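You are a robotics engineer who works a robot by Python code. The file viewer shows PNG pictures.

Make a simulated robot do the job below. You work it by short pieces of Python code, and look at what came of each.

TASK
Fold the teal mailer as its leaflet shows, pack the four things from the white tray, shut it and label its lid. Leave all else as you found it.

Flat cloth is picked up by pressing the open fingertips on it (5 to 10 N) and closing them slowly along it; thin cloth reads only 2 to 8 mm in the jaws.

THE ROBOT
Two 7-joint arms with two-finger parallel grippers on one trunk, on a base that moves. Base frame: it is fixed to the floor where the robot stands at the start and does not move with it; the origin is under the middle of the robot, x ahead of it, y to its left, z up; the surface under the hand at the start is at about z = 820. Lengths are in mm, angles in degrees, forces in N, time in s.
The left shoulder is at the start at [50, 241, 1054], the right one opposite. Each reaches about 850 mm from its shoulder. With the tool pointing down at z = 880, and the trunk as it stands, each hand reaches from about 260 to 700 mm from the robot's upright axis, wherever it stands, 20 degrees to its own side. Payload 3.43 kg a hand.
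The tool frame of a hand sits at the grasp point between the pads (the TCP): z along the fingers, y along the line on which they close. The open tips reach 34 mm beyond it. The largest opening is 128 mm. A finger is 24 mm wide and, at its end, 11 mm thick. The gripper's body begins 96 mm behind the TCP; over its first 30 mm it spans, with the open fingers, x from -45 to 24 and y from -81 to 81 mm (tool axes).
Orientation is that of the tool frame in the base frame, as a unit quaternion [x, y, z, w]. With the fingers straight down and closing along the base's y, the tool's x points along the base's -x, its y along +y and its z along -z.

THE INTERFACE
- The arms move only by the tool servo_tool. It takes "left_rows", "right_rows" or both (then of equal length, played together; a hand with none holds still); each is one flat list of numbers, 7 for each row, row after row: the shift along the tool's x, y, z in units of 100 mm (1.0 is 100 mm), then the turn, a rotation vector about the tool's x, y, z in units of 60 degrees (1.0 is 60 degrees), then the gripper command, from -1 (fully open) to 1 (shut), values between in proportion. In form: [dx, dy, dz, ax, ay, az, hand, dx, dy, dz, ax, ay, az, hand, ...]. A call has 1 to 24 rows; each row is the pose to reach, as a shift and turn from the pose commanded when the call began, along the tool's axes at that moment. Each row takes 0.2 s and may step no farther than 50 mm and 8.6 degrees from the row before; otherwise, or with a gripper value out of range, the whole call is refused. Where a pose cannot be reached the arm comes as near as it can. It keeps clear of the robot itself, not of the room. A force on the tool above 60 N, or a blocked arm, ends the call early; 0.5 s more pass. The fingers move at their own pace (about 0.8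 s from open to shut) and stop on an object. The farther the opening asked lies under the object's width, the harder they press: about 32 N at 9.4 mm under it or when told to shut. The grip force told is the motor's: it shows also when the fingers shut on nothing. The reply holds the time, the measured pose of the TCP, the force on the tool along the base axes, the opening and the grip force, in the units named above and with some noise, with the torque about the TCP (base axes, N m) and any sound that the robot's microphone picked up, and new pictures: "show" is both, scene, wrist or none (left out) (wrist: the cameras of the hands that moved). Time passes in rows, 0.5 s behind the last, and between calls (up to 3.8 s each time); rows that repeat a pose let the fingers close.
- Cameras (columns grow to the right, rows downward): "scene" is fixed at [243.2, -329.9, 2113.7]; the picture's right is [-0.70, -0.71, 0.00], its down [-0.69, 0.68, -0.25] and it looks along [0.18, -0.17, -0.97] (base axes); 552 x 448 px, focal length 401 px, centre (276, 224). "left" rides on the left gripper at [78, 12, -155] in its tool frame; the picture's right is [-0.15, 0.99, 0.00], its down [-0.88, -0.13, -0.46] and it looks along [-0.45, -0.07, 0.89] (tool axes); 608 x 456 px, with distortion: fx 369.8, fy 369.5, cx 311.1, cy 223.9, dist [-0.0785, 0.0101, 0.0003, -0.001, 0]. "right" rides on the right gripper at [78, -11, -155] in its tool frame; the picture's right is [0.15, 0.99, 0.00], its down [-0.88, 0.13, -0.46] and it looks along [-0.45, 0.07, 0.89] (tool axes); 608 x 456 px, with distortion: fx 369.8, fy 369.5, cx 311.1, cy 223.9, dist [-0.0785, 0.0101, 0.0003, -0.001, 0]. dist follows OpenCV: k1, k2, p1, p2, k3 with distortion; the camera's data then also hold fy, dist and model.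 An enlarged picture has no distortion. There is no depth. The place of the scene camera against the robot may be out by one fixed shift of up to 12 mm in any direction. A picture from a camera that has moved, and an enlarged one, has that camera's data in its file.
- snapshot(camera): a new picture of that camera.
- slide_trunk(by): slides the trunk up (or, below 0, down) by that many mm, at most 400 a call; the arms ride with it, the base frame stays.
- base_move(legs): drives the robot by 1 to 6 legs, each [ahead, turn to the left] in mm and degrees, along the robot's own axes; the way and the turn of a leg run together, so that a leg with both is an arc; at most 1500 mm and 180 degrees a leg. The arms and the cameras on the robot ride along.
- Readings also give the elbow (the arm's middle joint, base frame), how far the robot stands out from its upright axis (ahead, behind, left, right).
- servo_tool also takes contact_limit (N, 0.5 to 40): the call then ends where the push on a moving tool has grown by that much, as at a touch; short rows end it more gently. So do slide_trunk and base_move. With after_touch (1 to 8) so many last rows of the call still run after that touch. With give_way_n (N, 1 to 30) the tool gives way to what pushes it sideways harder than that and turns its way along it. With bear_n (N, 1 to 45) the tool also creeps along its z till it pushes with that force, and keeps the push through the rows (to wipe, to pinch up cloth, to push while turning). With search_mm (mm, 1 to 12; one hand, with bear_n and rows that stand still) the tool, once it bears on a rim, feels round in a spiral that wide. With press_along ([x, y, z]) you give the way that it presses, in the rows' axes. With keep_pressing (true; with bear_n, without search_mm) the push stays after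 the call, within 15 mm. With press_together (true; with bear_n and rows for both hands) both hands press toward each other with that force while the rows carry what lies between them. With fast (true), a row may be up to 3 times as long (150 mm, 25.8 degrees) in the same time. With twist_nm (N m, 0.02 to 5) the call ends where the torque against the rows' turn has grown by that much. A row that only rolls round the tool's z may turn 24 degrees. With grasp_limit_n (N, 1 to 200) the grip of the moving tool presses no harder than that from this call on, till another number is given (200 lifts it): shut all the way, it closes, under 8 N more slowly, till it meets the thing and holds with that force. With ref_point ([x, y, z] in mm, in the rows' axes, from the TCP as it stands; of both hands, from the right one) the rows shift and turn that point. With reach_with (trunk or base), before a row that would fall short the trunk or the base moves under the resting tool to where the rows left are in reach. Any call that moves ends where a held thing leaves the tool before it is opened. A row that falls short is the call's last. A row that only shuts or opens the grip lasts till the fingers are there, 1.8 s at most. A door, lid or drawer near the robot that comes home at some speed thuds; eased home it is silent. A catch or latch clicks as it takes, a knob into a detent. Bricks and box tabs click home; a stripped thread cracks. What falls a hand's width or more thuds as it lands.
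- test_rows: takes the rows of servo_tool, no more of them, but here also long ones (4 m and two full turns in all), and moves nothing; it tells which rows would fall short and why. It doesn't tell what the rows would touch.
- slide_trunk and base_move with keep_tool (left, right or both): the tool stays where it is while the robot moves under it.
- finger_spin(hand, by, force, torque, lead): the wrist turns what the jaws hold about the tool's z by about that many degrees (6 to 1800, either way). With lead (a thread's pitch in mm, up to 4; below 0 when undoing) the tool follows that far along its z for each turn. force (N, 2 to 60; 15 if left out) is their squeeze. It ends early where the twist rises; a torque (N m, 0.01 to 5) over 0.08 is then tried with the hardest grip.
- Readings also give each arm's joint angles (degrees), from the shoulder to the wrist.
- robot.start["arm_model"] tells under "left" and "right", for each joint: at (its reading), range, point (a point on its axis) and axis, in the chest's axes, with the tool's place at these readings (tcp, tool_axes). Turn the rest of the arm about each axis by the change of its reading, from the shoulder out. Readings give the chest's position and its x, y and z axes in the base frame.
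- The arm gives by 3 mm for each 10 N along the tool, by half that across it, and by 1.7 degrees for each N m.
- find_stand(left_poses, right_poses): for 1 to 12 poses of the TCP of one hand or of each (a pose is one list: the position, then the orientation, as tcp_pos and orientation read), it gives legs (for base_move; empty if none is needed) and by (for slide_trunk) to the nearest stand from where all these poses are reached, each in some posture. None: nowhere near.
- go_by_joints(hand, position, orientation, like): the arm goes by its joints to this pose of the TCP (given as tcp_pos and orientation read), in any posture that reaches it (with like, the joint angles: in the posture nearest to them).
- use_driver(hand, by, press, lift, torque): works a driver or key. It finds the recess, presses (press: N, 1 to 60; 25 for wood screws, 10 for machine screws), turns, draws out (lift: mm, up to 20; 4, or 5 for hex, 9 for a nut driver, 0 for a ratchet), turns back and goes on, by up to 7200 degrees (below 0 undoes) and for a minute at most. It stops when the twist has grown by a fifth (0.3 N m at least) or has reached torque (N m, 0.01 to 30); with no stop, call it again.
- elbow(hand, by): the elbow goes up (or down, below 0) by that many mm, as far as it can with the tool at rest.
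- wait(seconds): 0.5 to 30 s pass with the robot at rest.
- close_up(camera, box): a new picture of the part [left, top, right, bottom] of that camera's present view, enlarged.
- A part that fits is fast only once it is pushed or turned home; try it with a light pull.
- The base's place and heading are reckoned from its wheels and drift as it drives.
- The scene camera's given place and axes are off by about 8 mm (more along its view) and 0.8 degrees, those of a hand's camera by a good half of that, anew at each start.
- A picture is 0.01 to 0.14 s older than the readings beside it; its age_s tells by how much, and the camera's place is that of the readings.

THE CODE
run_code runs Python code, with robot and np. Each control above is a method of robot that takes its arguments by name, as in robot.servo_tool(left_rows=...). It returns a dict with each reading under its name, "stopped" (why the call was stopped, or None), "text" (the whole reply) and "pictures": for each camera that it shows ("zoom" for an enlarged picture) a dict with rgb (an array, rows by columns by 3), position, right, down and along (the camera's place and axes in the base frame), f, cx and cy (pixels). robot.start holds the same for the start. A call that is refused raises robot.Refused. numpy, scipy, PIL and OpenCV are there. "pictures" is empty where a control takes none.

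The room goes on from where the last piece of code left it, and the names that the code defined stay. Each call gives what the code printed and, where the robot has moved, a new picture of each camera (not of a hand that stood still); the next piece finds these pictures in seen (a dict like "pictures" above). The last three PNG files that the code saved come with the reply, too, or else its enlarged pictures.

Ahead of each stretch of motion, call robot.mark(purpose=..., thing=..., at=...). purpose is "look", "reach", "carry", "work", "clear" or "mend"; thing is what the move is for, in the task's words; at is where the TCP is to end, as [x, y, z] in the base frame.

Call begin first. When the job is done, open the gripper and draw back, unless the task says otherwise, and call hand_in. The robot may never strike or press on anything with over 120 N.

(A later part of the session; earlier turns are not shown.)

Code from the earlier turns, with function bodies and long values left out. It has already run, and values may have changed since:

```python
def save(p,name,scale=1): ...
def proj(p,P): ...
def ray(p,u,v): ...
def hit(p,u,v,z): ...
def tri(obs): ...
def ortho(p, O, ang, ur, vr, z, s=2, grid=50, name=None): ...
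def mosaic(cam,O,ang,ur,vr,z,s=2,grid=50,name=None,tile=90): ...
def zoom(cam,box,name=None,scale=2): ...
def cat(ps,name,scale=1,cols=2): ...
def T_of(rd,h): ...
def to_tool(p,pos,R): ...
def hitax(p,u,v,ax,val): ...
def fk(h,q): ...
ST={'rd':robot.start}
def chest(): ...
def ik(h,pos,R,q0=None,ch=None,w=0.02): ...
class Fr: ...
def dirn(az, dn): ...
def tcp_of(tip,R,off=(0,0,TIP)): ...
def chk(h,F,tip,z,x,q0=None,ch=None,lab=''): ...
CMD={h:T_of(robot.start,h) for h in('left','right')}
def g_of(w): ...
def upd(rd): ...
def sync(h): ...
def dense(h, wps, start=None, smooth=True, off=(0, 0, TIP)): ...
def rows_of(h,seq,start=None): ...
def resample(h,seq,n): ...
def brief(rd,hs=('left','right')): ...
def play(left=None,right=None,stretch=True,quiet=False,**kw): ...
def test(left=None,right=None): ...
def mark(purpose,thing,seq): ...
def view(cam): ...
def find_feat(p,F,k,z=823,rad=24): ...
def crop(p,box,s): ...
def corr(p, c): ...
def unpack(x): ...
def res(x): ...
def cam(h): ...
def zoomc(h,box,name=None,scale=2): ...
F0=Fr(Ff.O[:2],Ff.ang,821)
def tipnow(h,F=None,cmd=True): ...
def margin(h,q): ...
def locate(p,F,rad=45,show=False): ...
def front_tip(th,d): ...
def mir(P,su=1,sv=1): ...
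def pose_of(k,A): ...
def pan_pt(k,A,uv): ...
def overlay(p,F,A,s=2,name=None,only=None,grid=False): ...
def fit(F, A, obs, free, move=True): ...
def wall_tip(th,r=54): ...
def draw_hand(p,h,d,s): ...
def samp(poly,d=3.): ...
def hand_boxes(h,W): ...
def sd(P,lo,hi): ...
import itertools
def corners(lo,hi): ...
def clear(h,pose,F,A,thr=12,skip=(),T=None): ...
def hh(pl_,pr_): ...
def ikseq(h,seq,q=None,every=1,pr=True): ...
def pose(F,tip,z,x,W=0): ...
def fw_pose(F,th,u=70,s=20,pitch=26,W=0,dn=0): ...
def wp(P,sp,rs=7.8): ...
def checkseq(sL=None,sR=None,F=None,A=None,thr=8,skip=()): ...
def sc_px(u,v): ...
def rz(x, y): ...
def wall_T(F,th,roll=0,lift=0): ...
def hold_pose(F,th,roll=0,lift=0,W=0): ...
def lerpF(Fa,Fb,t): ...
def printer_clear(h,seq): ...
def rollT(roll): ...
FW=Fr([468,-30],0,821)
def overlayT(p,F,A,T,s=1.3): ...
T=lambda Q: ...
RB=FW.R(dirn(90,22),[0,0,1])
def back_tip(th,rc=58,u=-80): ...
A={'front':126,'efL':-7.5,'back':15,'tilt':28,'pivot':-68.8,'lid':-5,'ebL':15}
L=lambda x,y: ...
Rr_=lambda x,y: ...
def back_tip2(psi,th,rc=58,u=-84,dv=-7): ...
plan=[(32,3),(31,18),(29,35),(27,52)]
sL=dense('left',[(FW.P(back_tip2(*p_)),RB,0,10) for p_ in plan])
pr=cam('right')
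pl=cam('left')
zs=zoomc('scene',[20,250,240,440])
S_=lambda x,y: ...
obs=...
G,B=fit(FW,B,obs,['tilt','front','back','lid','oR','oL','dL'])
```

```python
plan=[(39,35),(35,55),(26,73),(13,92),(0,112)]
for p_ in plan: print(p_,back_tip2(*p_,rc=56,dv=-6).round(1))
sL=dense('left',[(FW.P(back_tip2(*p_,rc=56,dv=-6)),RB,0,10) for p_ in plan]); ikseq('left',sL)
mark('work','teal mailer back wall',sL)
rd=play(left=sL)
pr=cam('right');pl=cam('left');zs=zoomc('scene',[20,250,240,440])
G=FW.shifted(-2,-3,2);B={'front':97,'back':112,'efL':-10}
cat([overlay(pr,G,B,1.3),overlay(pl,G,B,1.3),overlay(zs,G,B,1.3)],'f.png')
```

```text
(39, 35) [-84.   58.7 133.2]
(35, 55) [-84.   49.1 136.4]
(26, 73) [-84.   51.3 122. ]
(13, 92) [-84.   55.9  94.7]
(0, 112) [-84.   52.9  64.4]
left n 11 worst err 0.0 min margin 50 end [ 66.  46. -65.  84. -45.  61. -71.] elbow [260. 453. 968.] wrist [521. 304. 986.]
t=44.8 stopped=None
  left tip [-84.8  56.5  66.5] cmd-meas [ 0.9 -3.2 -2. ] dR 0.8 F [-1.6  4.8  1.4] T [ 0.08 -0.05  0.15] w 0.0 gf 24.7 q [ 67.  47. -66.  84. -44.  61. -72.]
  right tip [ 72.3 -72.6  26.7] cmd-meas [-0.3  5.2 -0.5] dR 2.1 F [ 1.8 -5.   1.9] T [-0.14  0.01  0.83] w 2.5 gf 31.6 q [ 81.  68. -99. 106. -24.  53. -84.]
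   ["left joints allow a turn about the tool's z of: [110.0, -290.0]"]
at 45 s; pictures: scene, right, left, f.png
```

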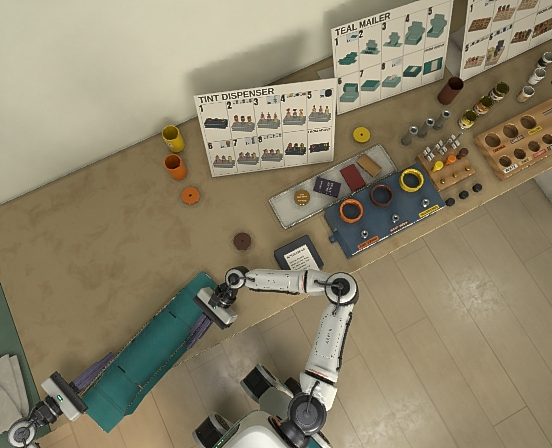

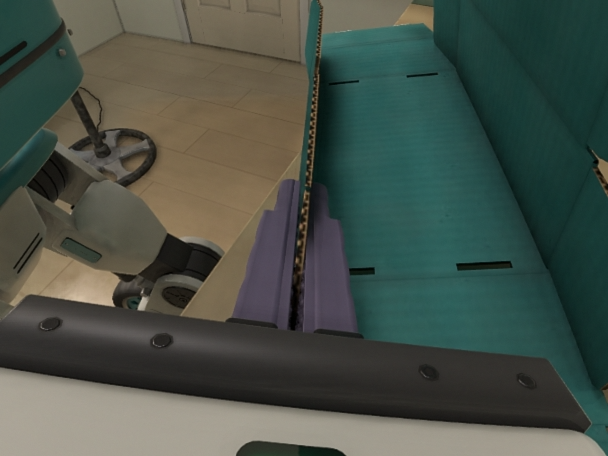

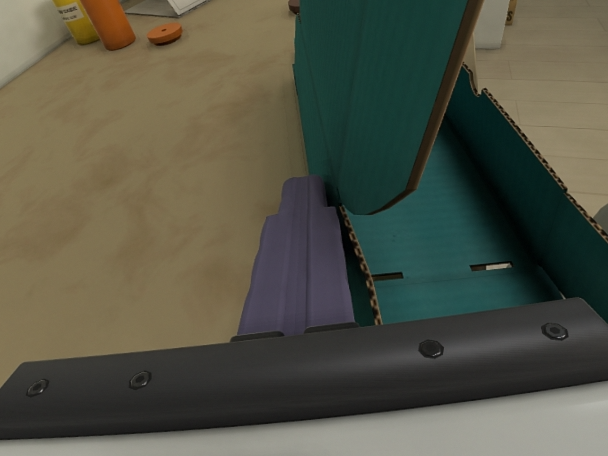

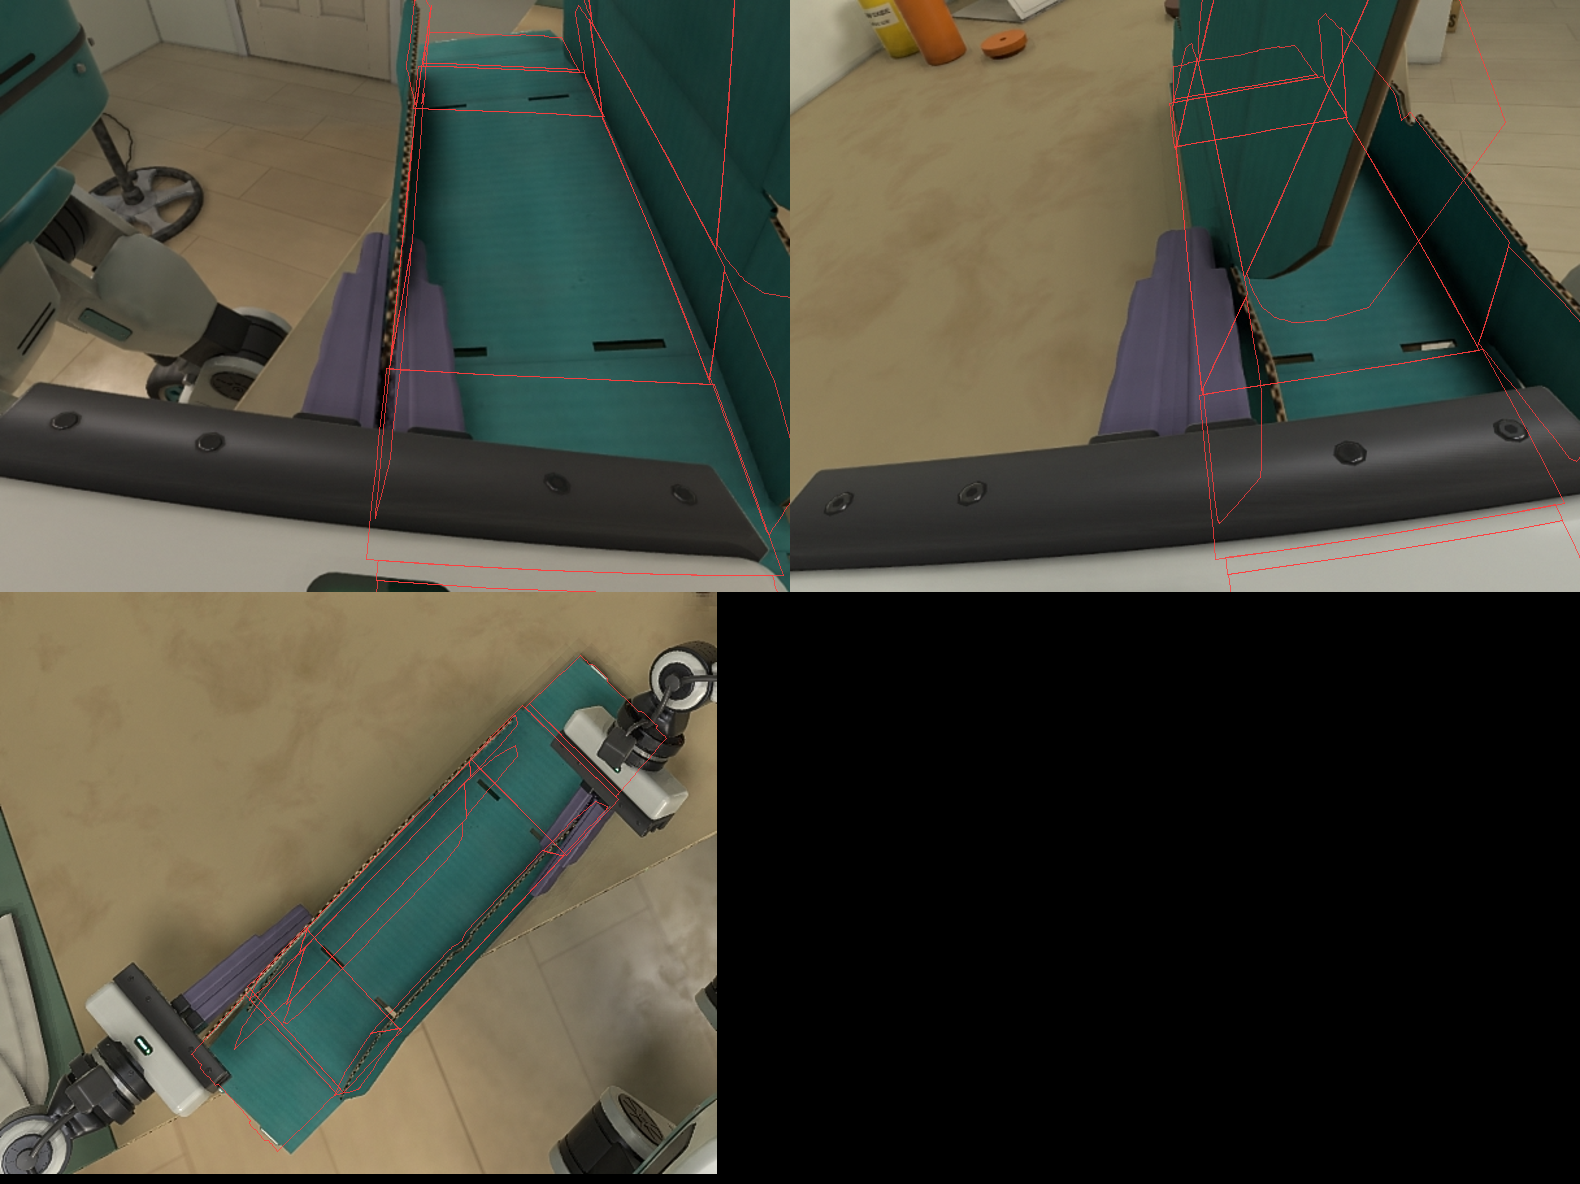

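```python
plan=[(0,120),(0,132),(0,143)]
sL=dense('left',[(FW.P(back_tip2(*p_,rc=57,dv=-8)),RB,0,8) for p_ in plan]); ikseq('left',sL)
print(clear('right',(*T_of(ST['rd'],'right'),2.5),FW.shifted(-2,-3,2),{'front':97,'back':143},skip=('front','efR')))
mark('work','teal mailer back wall',sL)
rd=play(left=sL+[sL[-1]])
pr=cam('right');pl=cam('left');zs=zoomc('scene',[20,250,240,440])
G=FW.shifted(-2,-3,2);B={'front':97,'back':140,'efL':-10}
cat([overlay(pr,G,B,1.3),overlay(pl,G,B,1.3),overlay(zs,G,B,1.3)],'f.png')
```

```text
left n 5 worst err 0.0 min margin 53 end [ 63.  51. -67.  91. -45.  57. -72.] elbow [242. 469. 964.] wrist [494. 304. 969.]
[(8.7, 'fin+', 'dR'), (11.8, 'tip+', 'floor')]
t=46.1 stopped=None
  left tip [-85.3  32.   49.8] cmd-meas [ 1.4 -5.5 -2.4] dR 1.0 F [-1.2  6.1  2.2] T [ 0.1  -0.01  0.17] w 0.0 gf 24.3 q [ 63.  50. -66.  91. -45.  57. -72.]
  right tip [ 71.2 -73.1  27. ] cmd-meas [ 0.8  5.5 -0.8] dR 2.5 F [ 0.7 -5.   1.7] T [-0.15  0.09  0.97] w 2.7 gf 31.5 q [ 81.  67. -99. 106. -24.  54. -84.]
   ["left joints allow a turn about the tool's z of: [110.0, -290.0]"]
at 46 s; pictures: scene, left, f.png
```

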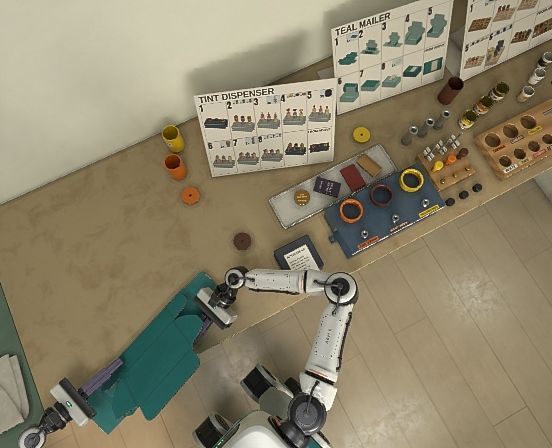

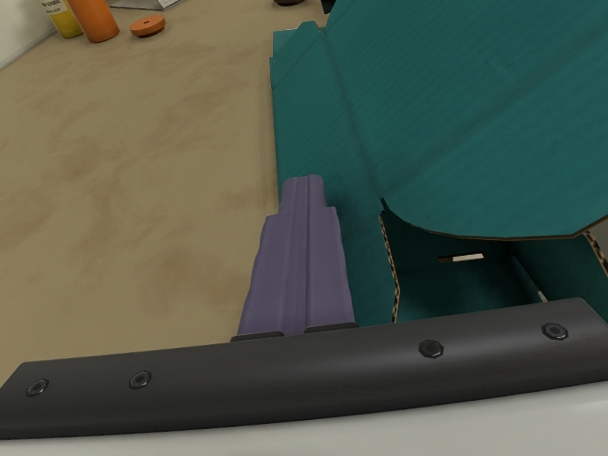

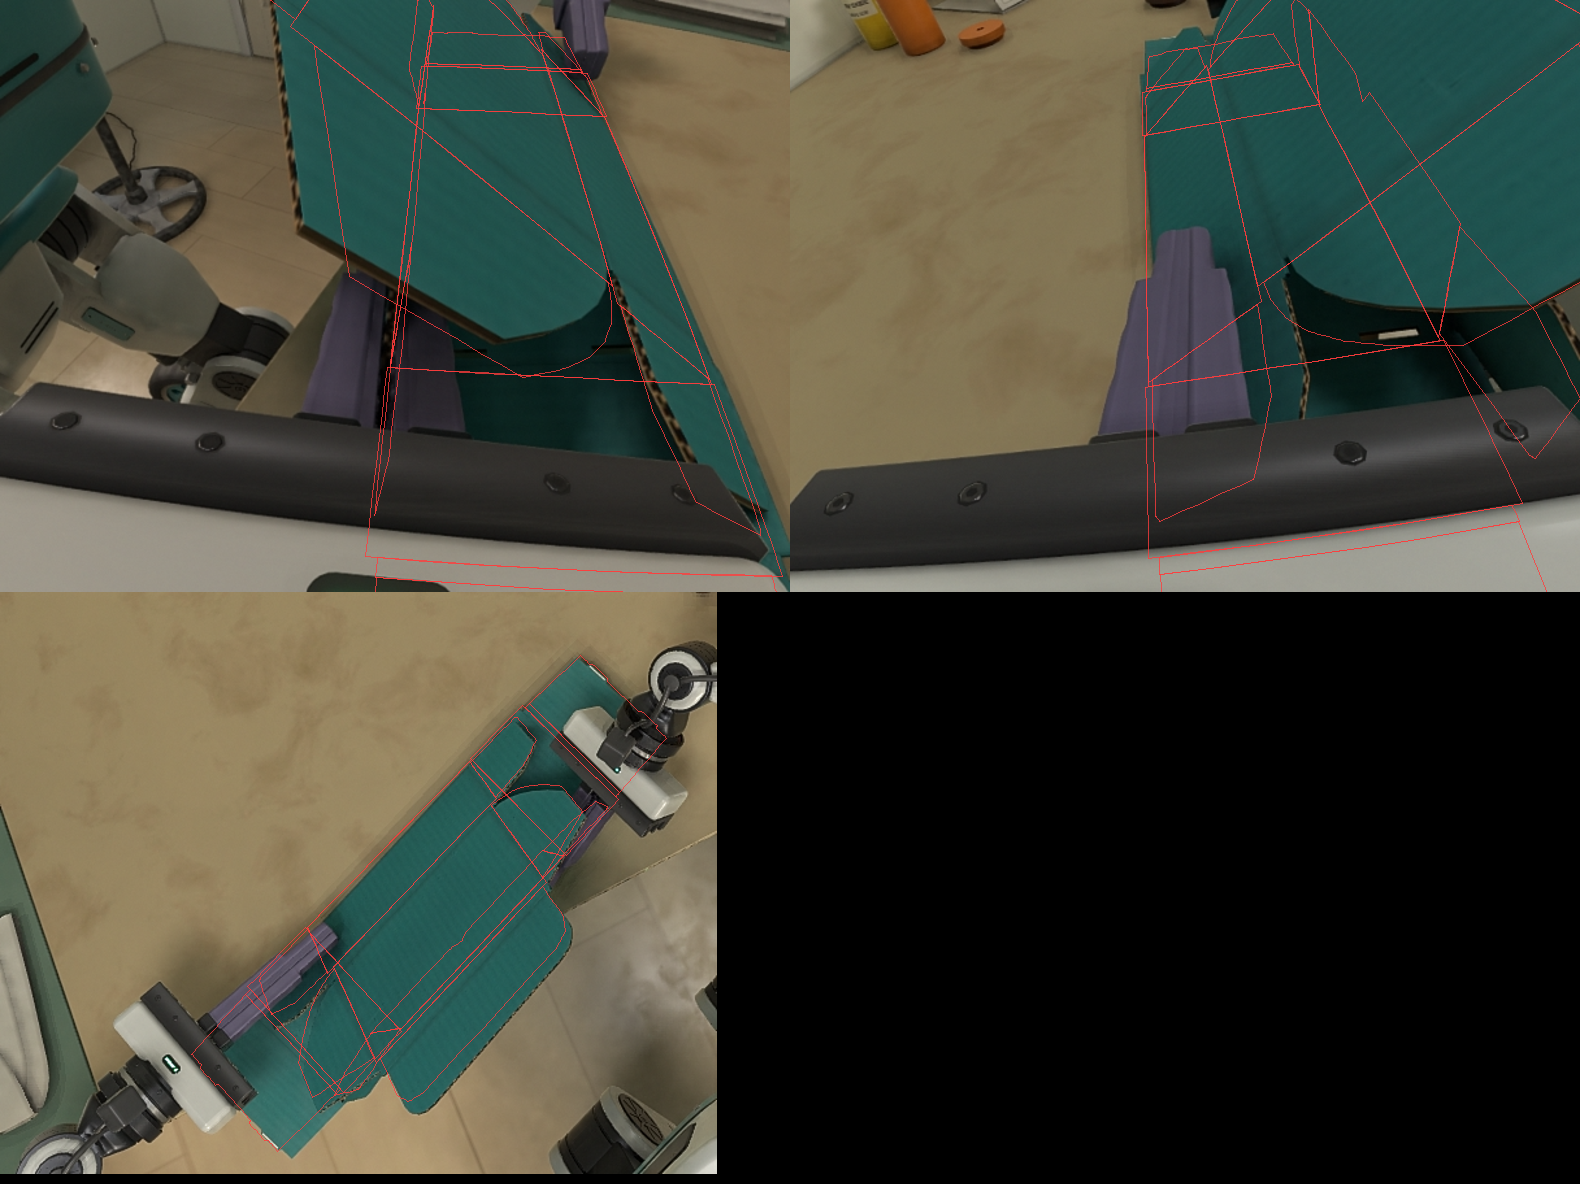

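```python
w=[(FW.P(back_tip2(0,th,rc=57,dv=-3,u=u)),RB,0,16) for th,u in((120,-88),(95,-95),(70,-105))]+[(FW.P(-150,112,30),RB,0,16)]
sL=dense('left',w); sR=dense('right',[wp(hold_pose(FW,89,0,0),3,2)])
sR=[(CMD['right'][0],CMD['right'][1],0)]*3+sR
mark('reach','teal mailer back left ear',sL)
rd=play(left=sL,right=sR,stretch=False)
def three(G,B,box=[20,250,240,440]):
    global pr,pl,zs
    pr=cam('right');pl=cam('left');zs=zoomc('scene',box)
    cat([overlay(pr,G,B,1.3),overlay(pl,G,B,1.3),overlay(zs,G,B,1.3)],'f.png')
B={'front':89,'back':65,'efL':-10,'ebL':5}
three(FW,B)
```

```text
t=48.5 stopped=None
  left tip [-150.7  114.8   30.4] cmd-meas [ 0.7 -2.7 -0.4] dR 0.3 F [-0.3 -1.  -0.4] T [ 0.02  0.01 -0.03] w 0.0 gf 24.8 q [ 67.  39. -64.  56. -43.  77. -86.]
  right tip [ 72.7 -70.9  26.9] cmd-meas [-0.8  0.6 -0.5] dR 0.4 F [-1.1 -1.2  1.9] T [0.07 0.45 0.03] w 2.7 gf 32.0 q [ 79.  71. -97. 111. -26.  47. -91.]
   ["left joints allow a turn about the tool's z of: [90.0, -290.0]", "right joints allow a turn about the tool's z of: [290.0, -90.0]"]
at 48 s; pictures: scene, right, left, f.png
```

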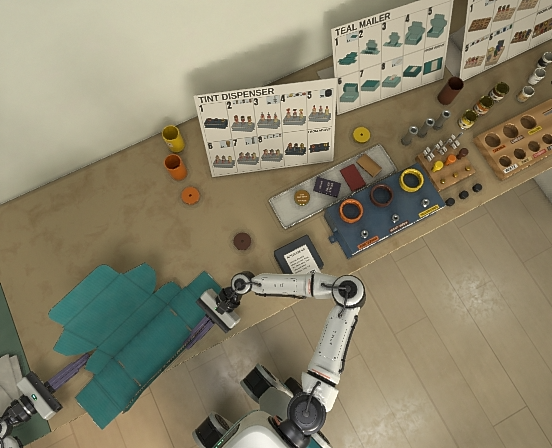

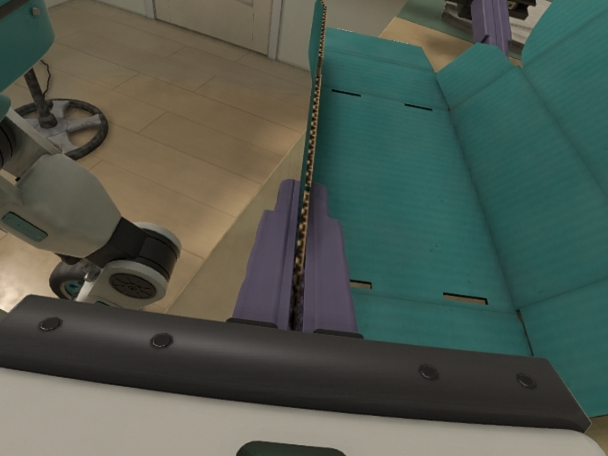

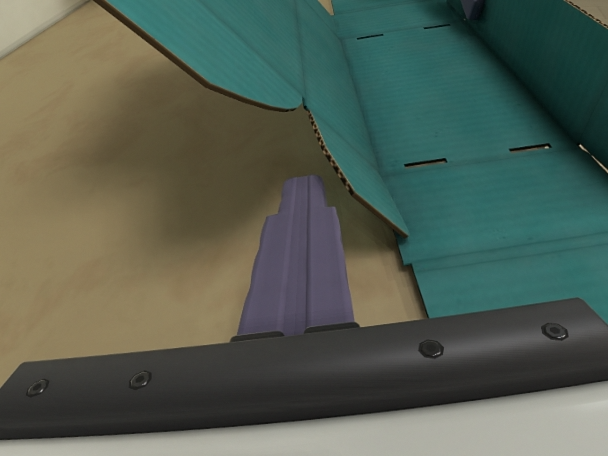

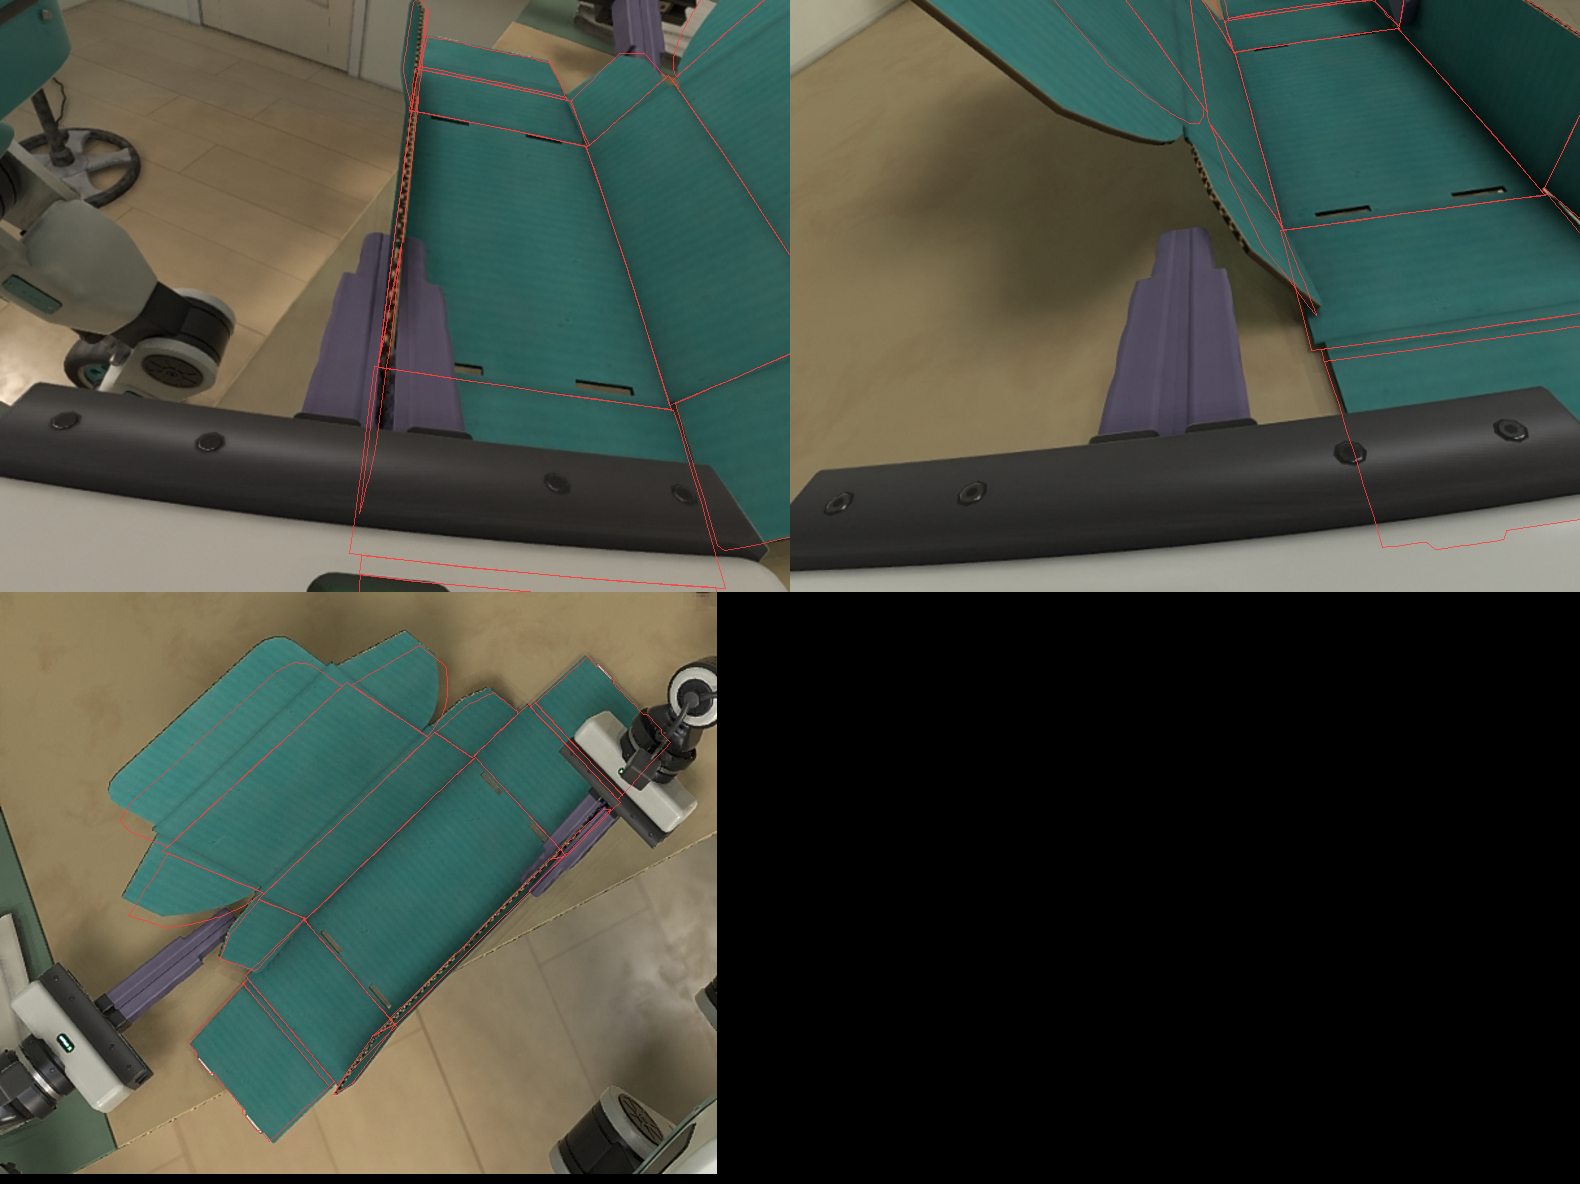

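```python
def ear_pose(F,su,sv,th,ut,n0,nr,s=26,pitch=22):
    t=np.radians(th);e=np.array([0,sv*np.cos(t),np.sin(t)]);n=np.array([0,-sv*np.sin(t),np.cos(t)]);pp=np.radians(pitch)
    tip=np.array([su*(ut+4.5),sv*68.8,2.])+s*e+(n0+nr)/2*n
    return pose(F,tip,np.array([-su*np.cos(pp),0,0])-np.sin(pp)*e,e,n0-nr)
EP=[(156,-14,-14,0),(153,8,-9,25),(141,26,-8,50),(122,37,-7,75),(102,40,-5,101),(81,36,-4,129),(66,26,-3,149),(57,10,-2.5,168)]
EOUT=[(70,30,-6),(100,40,-8),(135,40,-10)]
B={'front':89,'back':72,'efL':-10}
for ut,n0,nr,be in EP:
    P=ear_pose(FW,-1,1,72,ut,n0,nr); print(be,clear('left',P,FW,{**B,'ebL':be},thr=7))
w=[wp(ear_pose(FW,-1,1,th,*e[:3]),10,5) for e,th in zip(EP,(63,70,73,73,72,72,72,72))]
sL=dense('left',w); ikseq('left',sL)
```

```text
0 [(1.5, 'tip+', 'ebL')]
25 [(-0.1, 'tip+', 'ebL')]
50 [(-0.6, 'tip+', 'ebL')]
75 [(-1.1, 'tip+', 'ebL')]
101 [(-0.5, 'tip+', 'ebL'), (3.5, 'tip-', 'back'), (3.5, 'tip-', 'ebL')]
129 [(-0.5, 'tip+', 'ebL'), (2.5, 'tip-', 'back'), (2.5, 'tip-', 'ebL')]
149 [(-0.4, 'tip+', 'ebL'), (1.5, 'fin-', 'back'), (1.5, 'fin-', 'ebL'), (1.5, 'tip-', 'back'), (1.5, 'tip-', 'ebL')]
168 [(-1.8, 'tip+', 'ebL'), (1.0, 'fin-', 'back'), (1.0, 'fin-', 'ebL'), (1.0, 'tip-', 'back'), (1.3, 'tip-', 'ebL'), (6.9, 'fin+', 'ebL')]
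left n 18 worst err 0.0 min margin 24 end [ 67.  35. -68.  66. -43.  71. -64.] elbow [297. 403. 955.] wrist [572. 282. 945.]
at 48 s; pictures: none, as the robot has not moved
```

```python
mark('work','teal mailer back left ear',sL)
rd=play(left=sL+[sL[-1]]*2)
B={'front':89,'back':70,'efL':-10,'ebL':165}
three(FW,B)
```

```text
t=53.5 stopped=None
  left tip [-61.7  73.8  28.3] cmd-meas [ 0.2 -0.6 -0.4] dR 0.2 F [-0.1  1.2  0.5] T [0.01 0.01 0.01] w 15.9 gf 0.6 q [ 67.  34. -68.  65. -42.  71. -64.]
  right tip [ 73.9 -69.7  27.6] cmd-meas [-2.1 -0.6 -1.2] dR 0.4 F [2.2 0.2 2.3] T [ 0.05  0.11 -0.04] w 2.7 gf 32.2 q [ 79.  71. -97. 111. -26.  47. -91.]
   ["left joints allow a turn about the tool's z of: [110.0, -270.0]"]
at 53 s; pictures: scene, left, f.png
```

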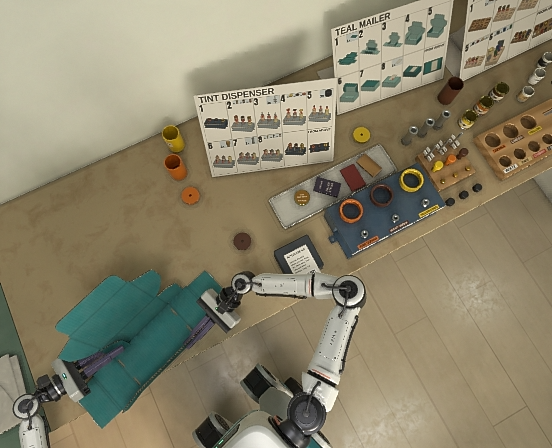

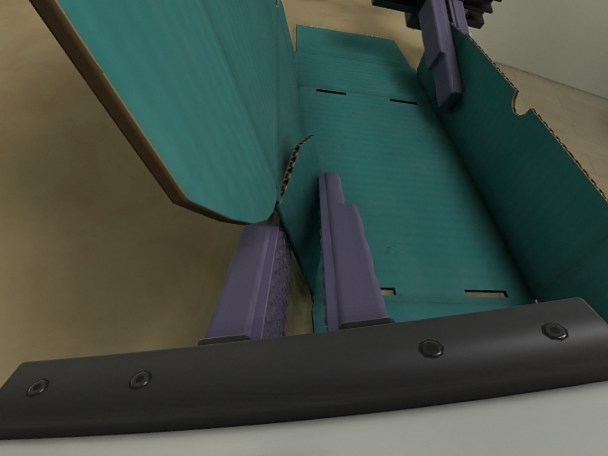

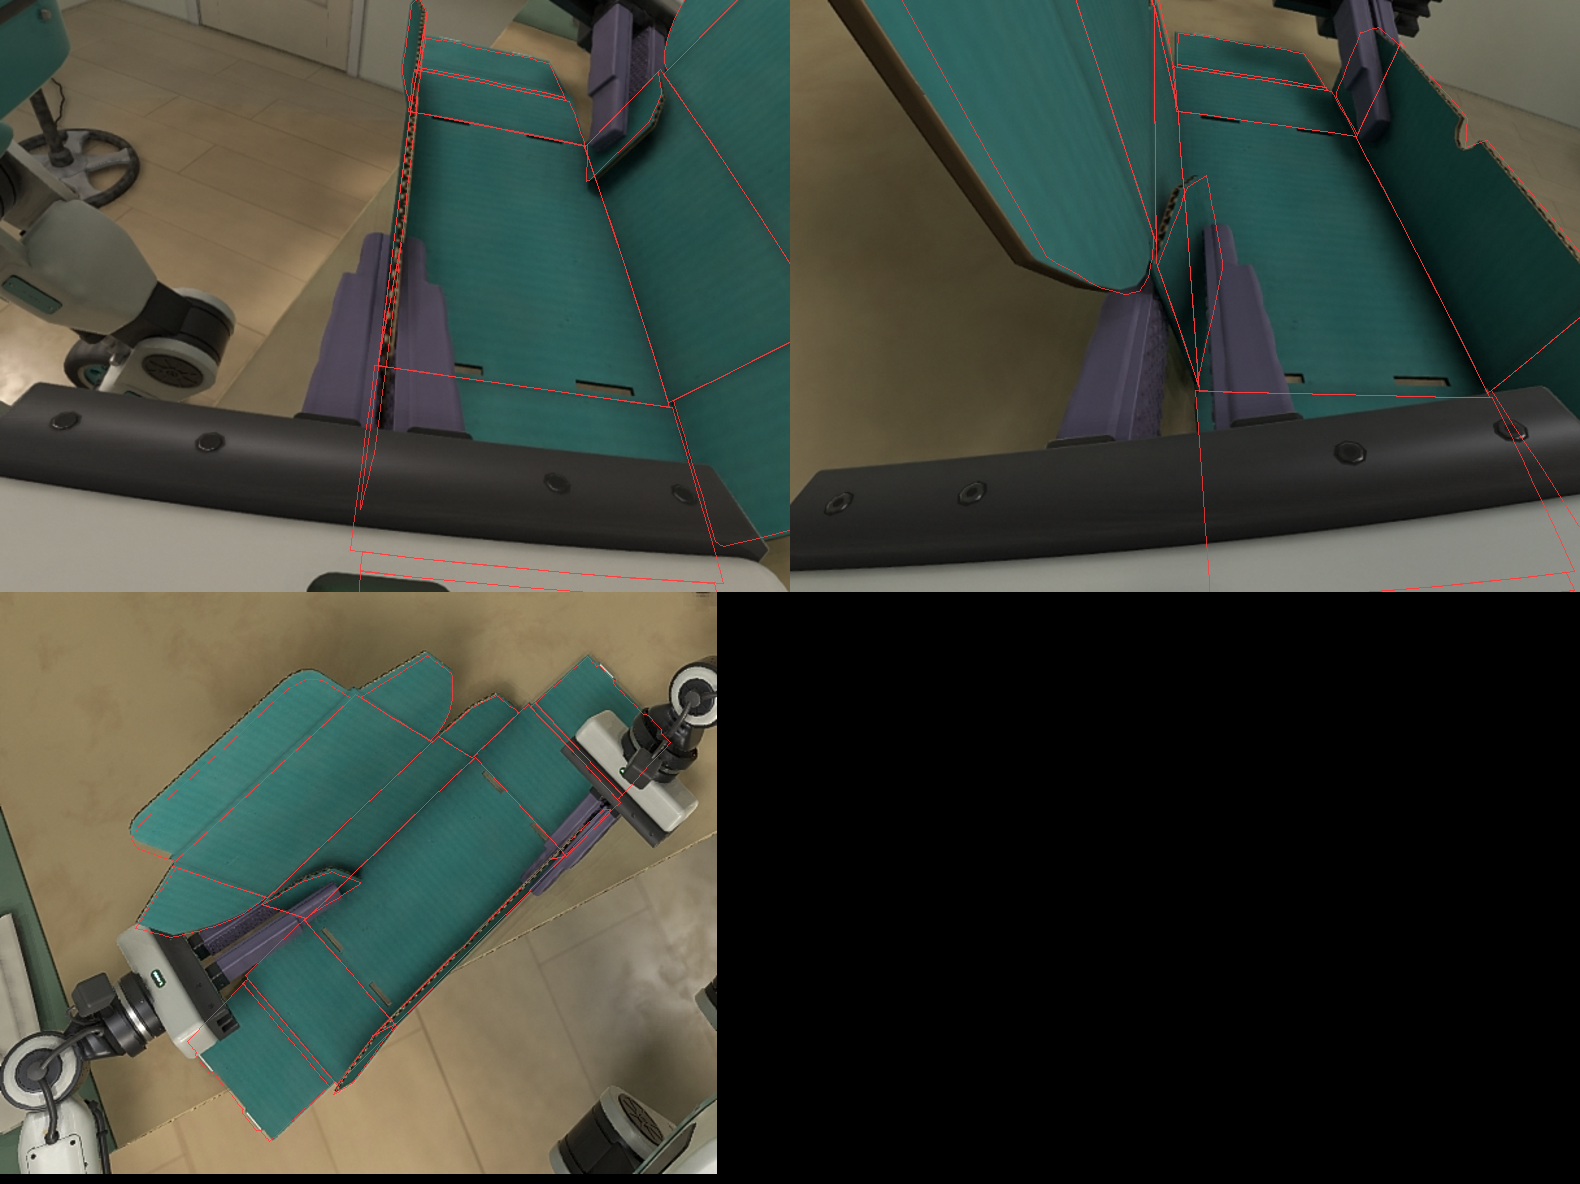

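```python
w=[wp(ear_pose(FW,-1,1,70,*e),16,6) for e in((72,28,-8),(104,38,-10),(150,38,-10))]
w+=[(FW.P(-192,0,32),FW.R(dirn(90,22),[0,0.1,1]),20,35),(FW.P(-192,-75,29),FW.R(dirn(90,22),[0,0,1]),0,35),wp(ear_pose(FW,-1,-1,89,170,-26,-26),20)]
s1=dense('left',w)
B={'front':89,'back':61,'efL':-10,'ebL':80}
checkseq(s1,None,FW,B,thr=3)
mark('reach','teal mailer front left ear',s1)
rd=play(left=s1)
three(FW,B)
```

```text
left n 12 worst err 0.0 min margin 31 end [ 47.  79. -62. 113. -33.  55. -88.] elbow [ 114.  541. 1006.] wrist [371. 395. 950.]
   0 left [(-5.4, 'tip+', 'ebL'), (-3.9, 'fin+', 'ebL'), (-2.1, 'tip-', 'back'), (-2.0, 'tip-', 'ebL')]
   1 left [(-6.3, 'tip+', 'ebL'), (-0.9, 'tip-', 'back'), (-0.8, 'tip-', 'ebL')]
   2 left [(-6.7, 'tip+', 'ebL'), (1.6, 'tip-', 'back'), (1.6, 'tip-', 'ebL')]
   3 left [(-2.3, 'tip+', 'ebL')]
   11 left [(2.6, 'tip-', 'efL')]
hands apart (174, 'tip+', 'tip+', 0)
t=56.4 stopped=None
  left tip [-174.6  -96.    27.5] cmd-meas [0.1 0.8 0.1] dR 0.1 F [ 0.2  0.3 -0.7] T [0.02 0.01 0.01] w 0.0 gf 24.4 q [ 46.  78. -60. 113. -33.  55. -87.]
  right tip [ 73.2 -71.2  26.4] cmd-meas [-1.4  0.8  0.1] dR 0.7 F [-0.3  0.   2.1] T [ 0.09 -0.01  0.05] w 2.7 gf 32.3 q [ 79.  71. -97. 111. -26.  47. -91.]
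   ["left joints allow a turn about the tool's z of: [90.0, -270.0]"]
at 56 s; pictures: scene, left, f.png
```

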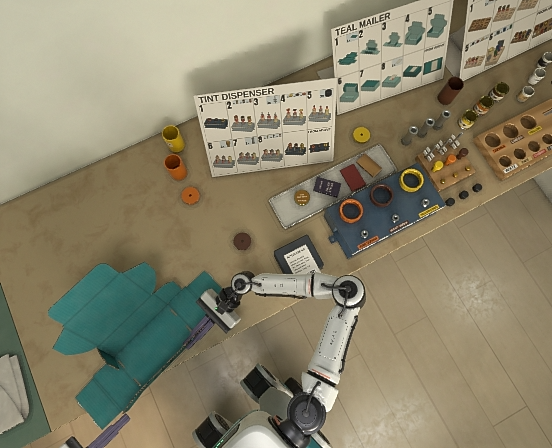

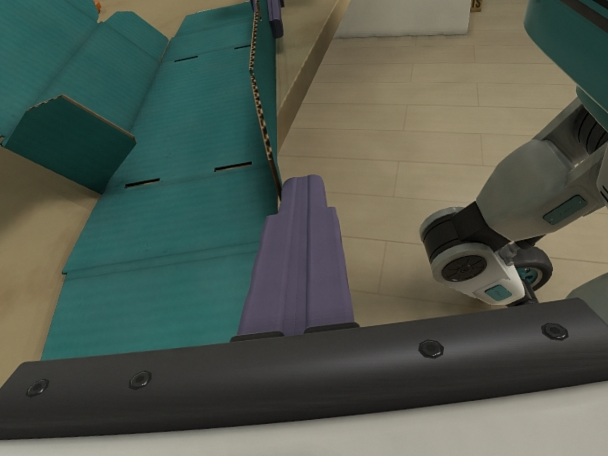

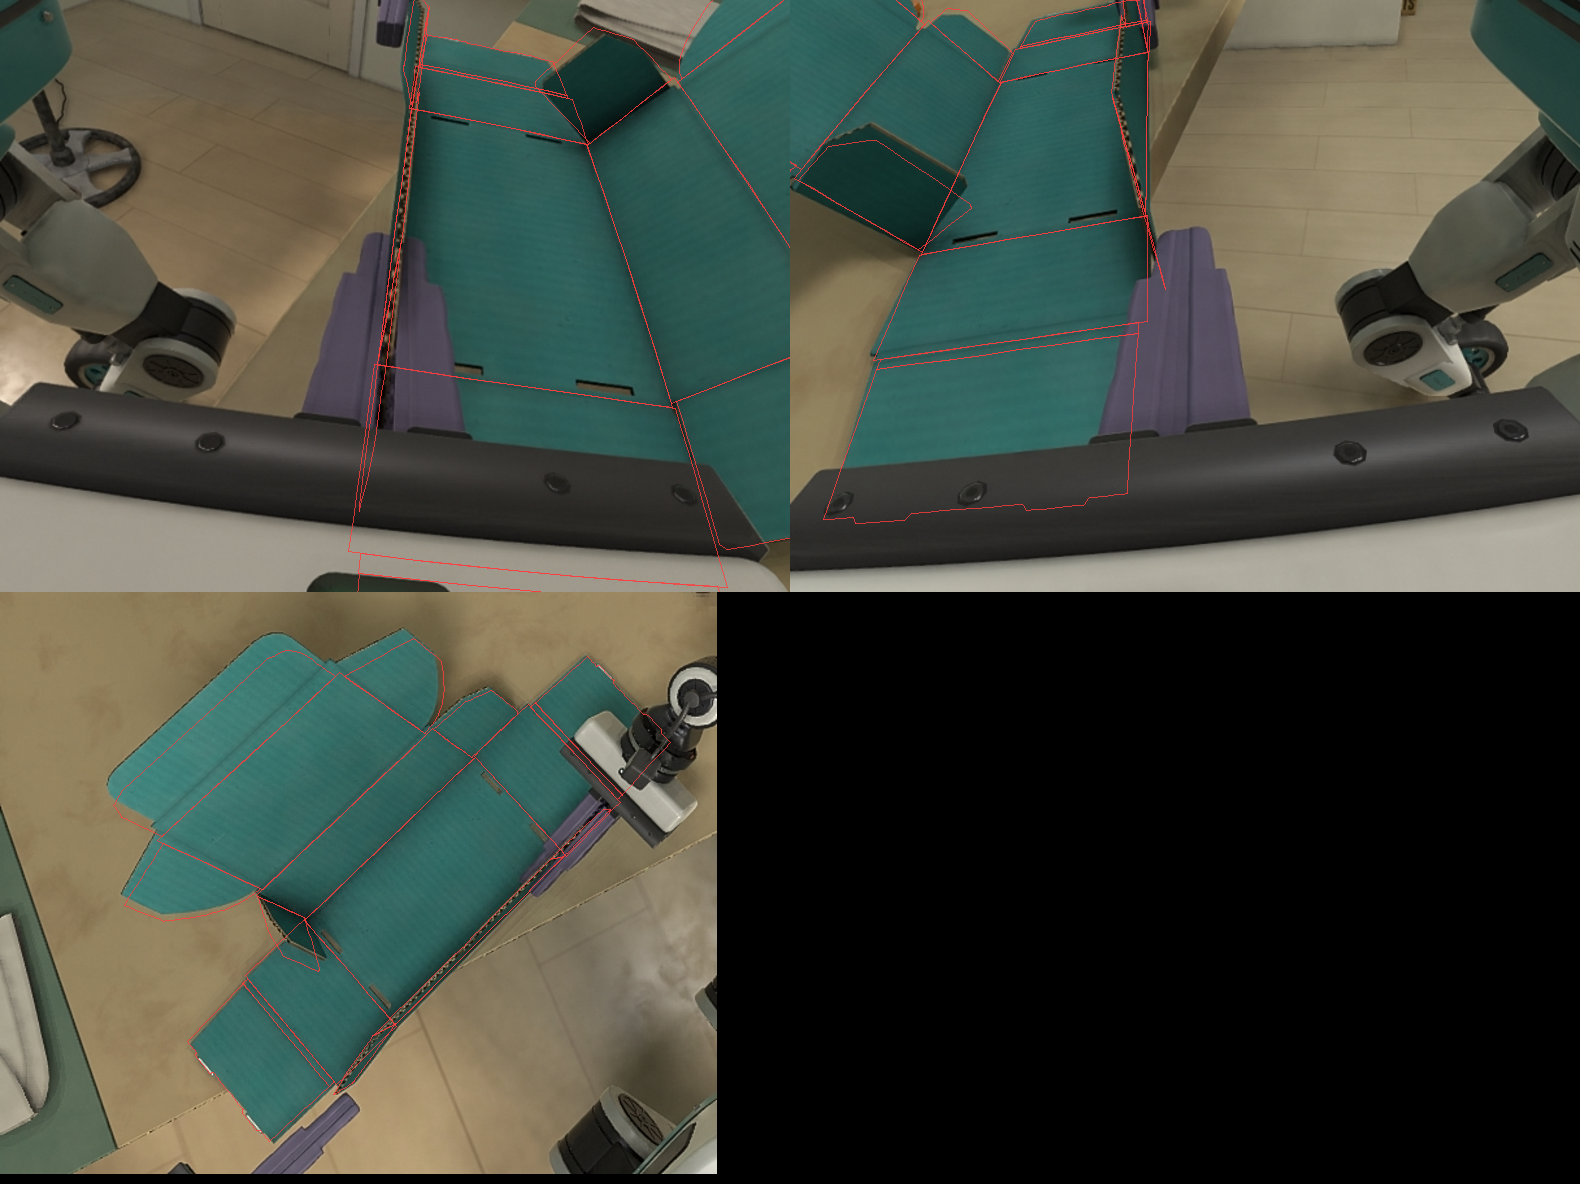

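```python
EPF=[(155,-20,-20,-8),(153,10,-10,25),(141,28,-8,50),(122,38,-7,75),(102,40,-6,101),(81,36,-5,129),(66,26,-4,149),(57,10.5,-3,166)]
sL=dense('left',[wp(ear_pose(FW,-1,-1,89,*e[:3]),11,5) for e in EPF]); ikseq('left',sL)
mark('work','teal mailer front left ear',sL)
rd=play(left=sL+[sL[-1]])
B={'front':89,'back':59,'efL':165,'ebL':90}
three(FW,B)
```

```text
left n 13 worst err 0.0 min margin 30 end [ 55.  60. -67. 114. -50.  44. -67.] elbow [195. 501. 960.] wrist [401. 282. 950.]
t=59.7 stopped=None
  left tip [-61.1 -64.9  29.1] cmd-meas [-0.4 -0.6 -1.1] dR 0.2 F [-0.1  0.4 -0.6] T [-0.02  0.03  0.03] w 13.6 gf 0.2 q [ 57.  60. -69. 114. -50.  43. -68.]
  right tip [ 74.2 -70.5  26.1] cmd-meas [-2.3  0.2  0.3] dR 0.3 F [ 1.5 -0.2  3.2] T [ 0.11  0.11 -0.05] w 2.7 gf 32.1 q [ 79.  72. -97. 111. -26.  47. -91.]
   ["left joints allow a turn about the tool's z of: [110.0, -300.0]"]
at 60 s; pictures: scene, left, f.png
```

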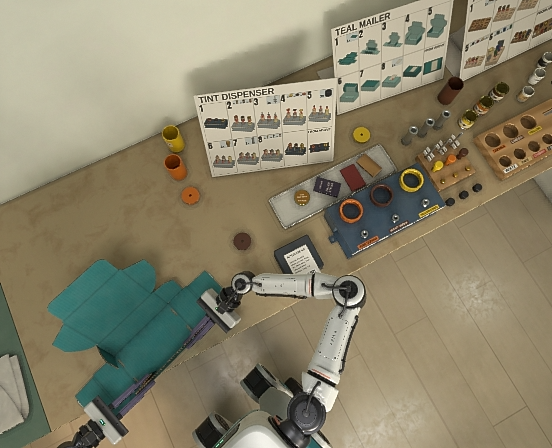

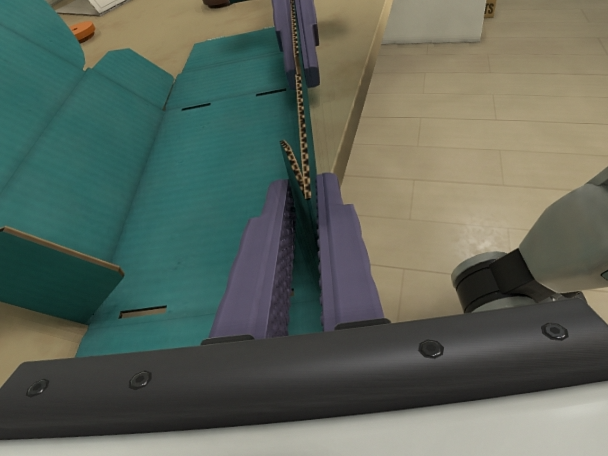

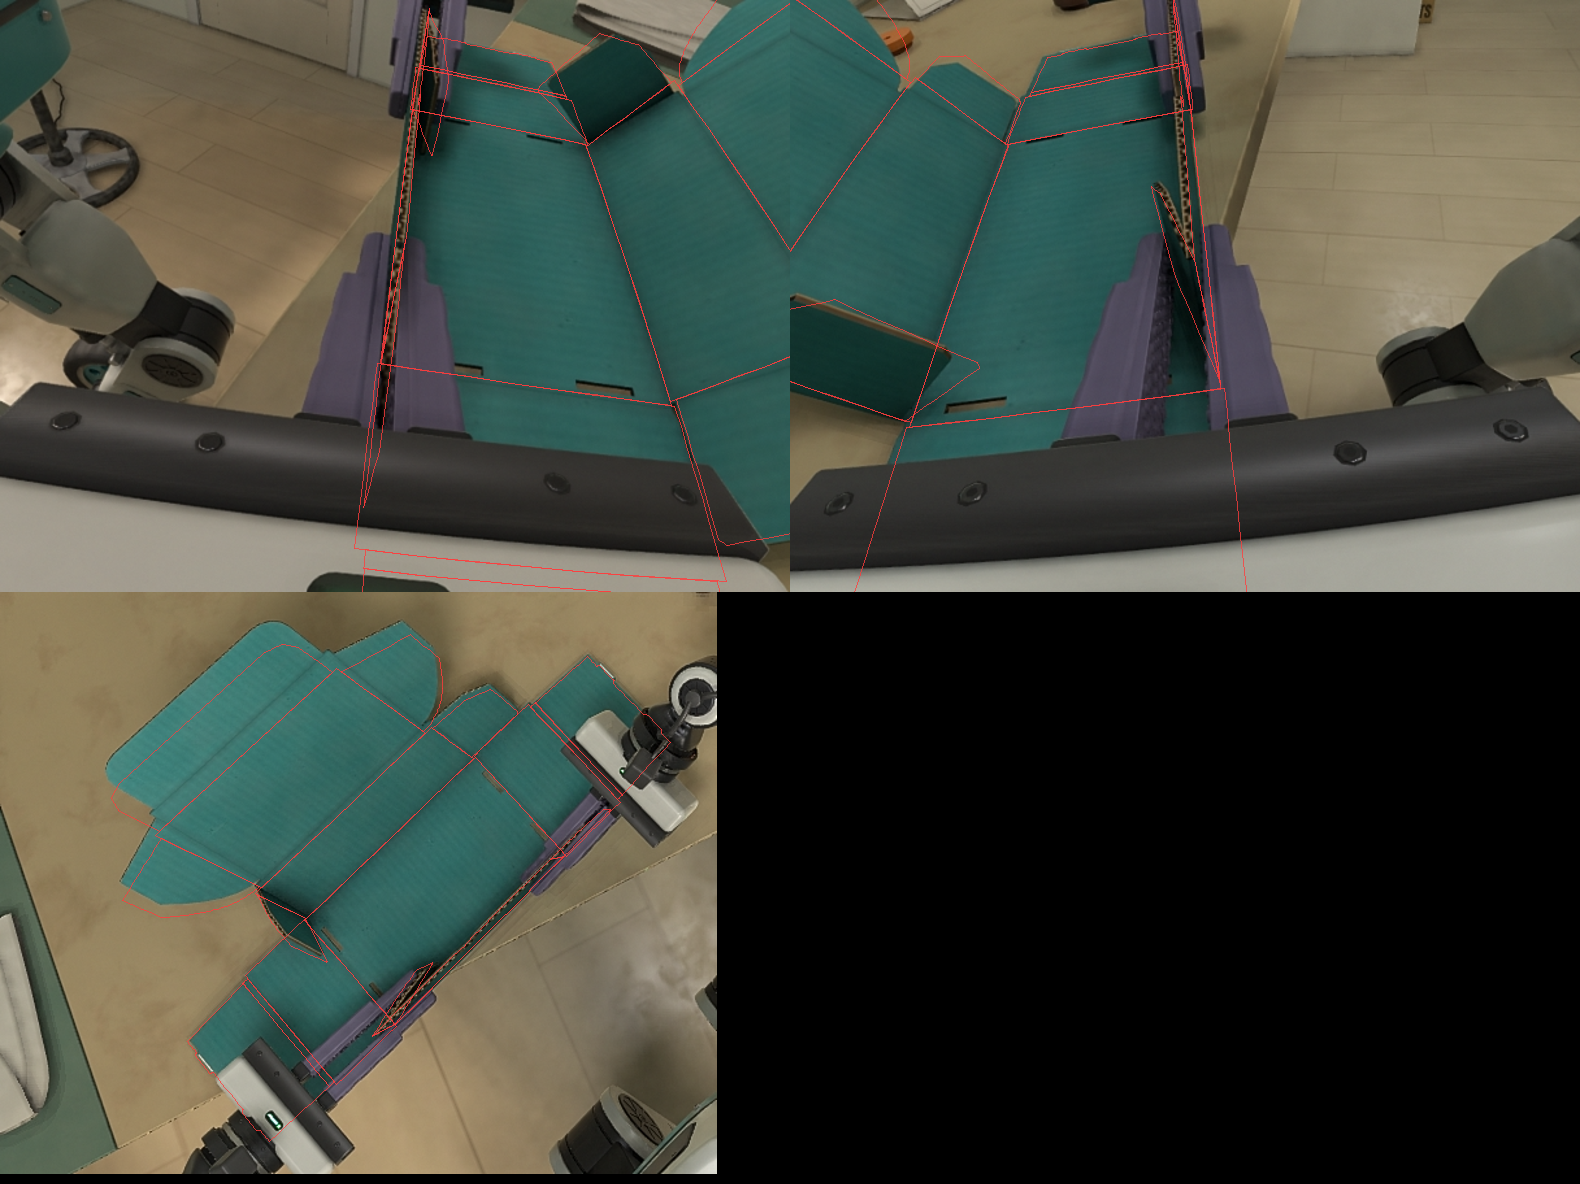

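```python
def table_clear(h,P):
    m=1e9
    for n,(lo,hi) in hand_boxes(h,P[2]).items():
        G=np.array(list(itertools.product(*[np.linspace(a_,b_,4) for a_,b_ in zip(lo,hi)])))
        m=min(m,sd(F0.inv(P[0]+P[1].apply(G)),(-1500,-147,-30),(1500,600,0)).min())
    return round(m,1)
def side_pose(F,su,th,pitch,W,d=30,v=-48,R=153,gap=0,lean=0):
    # lower/outer pad carries the panel's free edge d mm from the fingertip
    t=np.radians(th);p=np.radians(pitch)
    E=np.array([su*(112.2+R*np.cos(t)),v,1.2+R*np.sin(t)])
    z=np.array([-su*np.cos(p),0,-np.sin(p)]);y=np.array([-su*np.sin(p),0,np.cos(p)])
    z2=z*np.cos(np.radians(lean))+np.array([0,1,0])*np.sin(np.radians(lean))
    return pose(F,E+d*z2+(W/2-1.2-gap)*y,z2,[0,-1,0],W)
B={'front':89,'back':55,'efL':88,'ebL':86}
q=None
for th,pi,W,gap in((0,48,50,8),(0,48,50,0),(20,54,46,0),(45,65,36,0),(70,78,24,0),(90,90,12,0)):
    P=side_pose(FW,-1,th,pi,W,gap=gap); q=ikseq('left',[P],q); print('   ',th,table_clear('left',P),[c_ for c_ in clear('left',P,FW,{**B,'oL':th},thr=10) if c_[2]!='table'])
```

```text
left n 1 worst err 0.0 min margin 19 end [  61.   71.  -62.  106.  -62.   71. -153.] elbow [ 157.  529. 1003.] wrist [ 420.  384. 1011.]
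    0 19.8 [(4.0, 'tip-', 'iL'), (7.1, 'tip+', 'iL')]
left n 1 worst err 0.0 min margin 20 end [  61.   71.  -62.  107.  -62.   71. -152.] elbow [ 159.  528. 1003.] wrist [ 420.  378. 1016.]
    0 20.5 [(-0.9, 'tip+', 'iL'), (9.4, 'tip-', 'iL')]
left n 1 worst err 0.0 min margin 32 end [  71.   67.  -61.  109.  -66.   79. -140.] elbow [ 181.  520. 1016.] wrist [ 420.  349. 1081.]
    20 36.5 [(-0.7, 'tip+', 'iL')]
left n 1 worst err 0.0 min margin 24 end [  84.   56.  -63.  109.  -71.   91. -124.] elbow [ 239.  488. 1041.] wrist [ 420.  277. 1155.]
    45 79.6 [(-0.4, 'tip+', 'iL')]
left n 1 worst err 0.0 min margin 13 end [  95.   39.  -69.  105.  -74.  102. -110.] elbow [ 301.  422. 1083.] wrist [ 420.  174. 1203.]
    70 113.2 [(-0.2, 'tip+', 'iL')]
left n 1 worst err 0.0 min margin 7 end [ 102.   24.  -74.   97.  -76.  108. -103.] elbow [ 335.  348. 1116.] wrist [ 420.   77. 1215.]
    90 124.2 [(-0.0, 'tip+', 'iL'), (9.6, 'tip-', 'iL')]
at 60 s; pictures: none, as the robot has not moved
```

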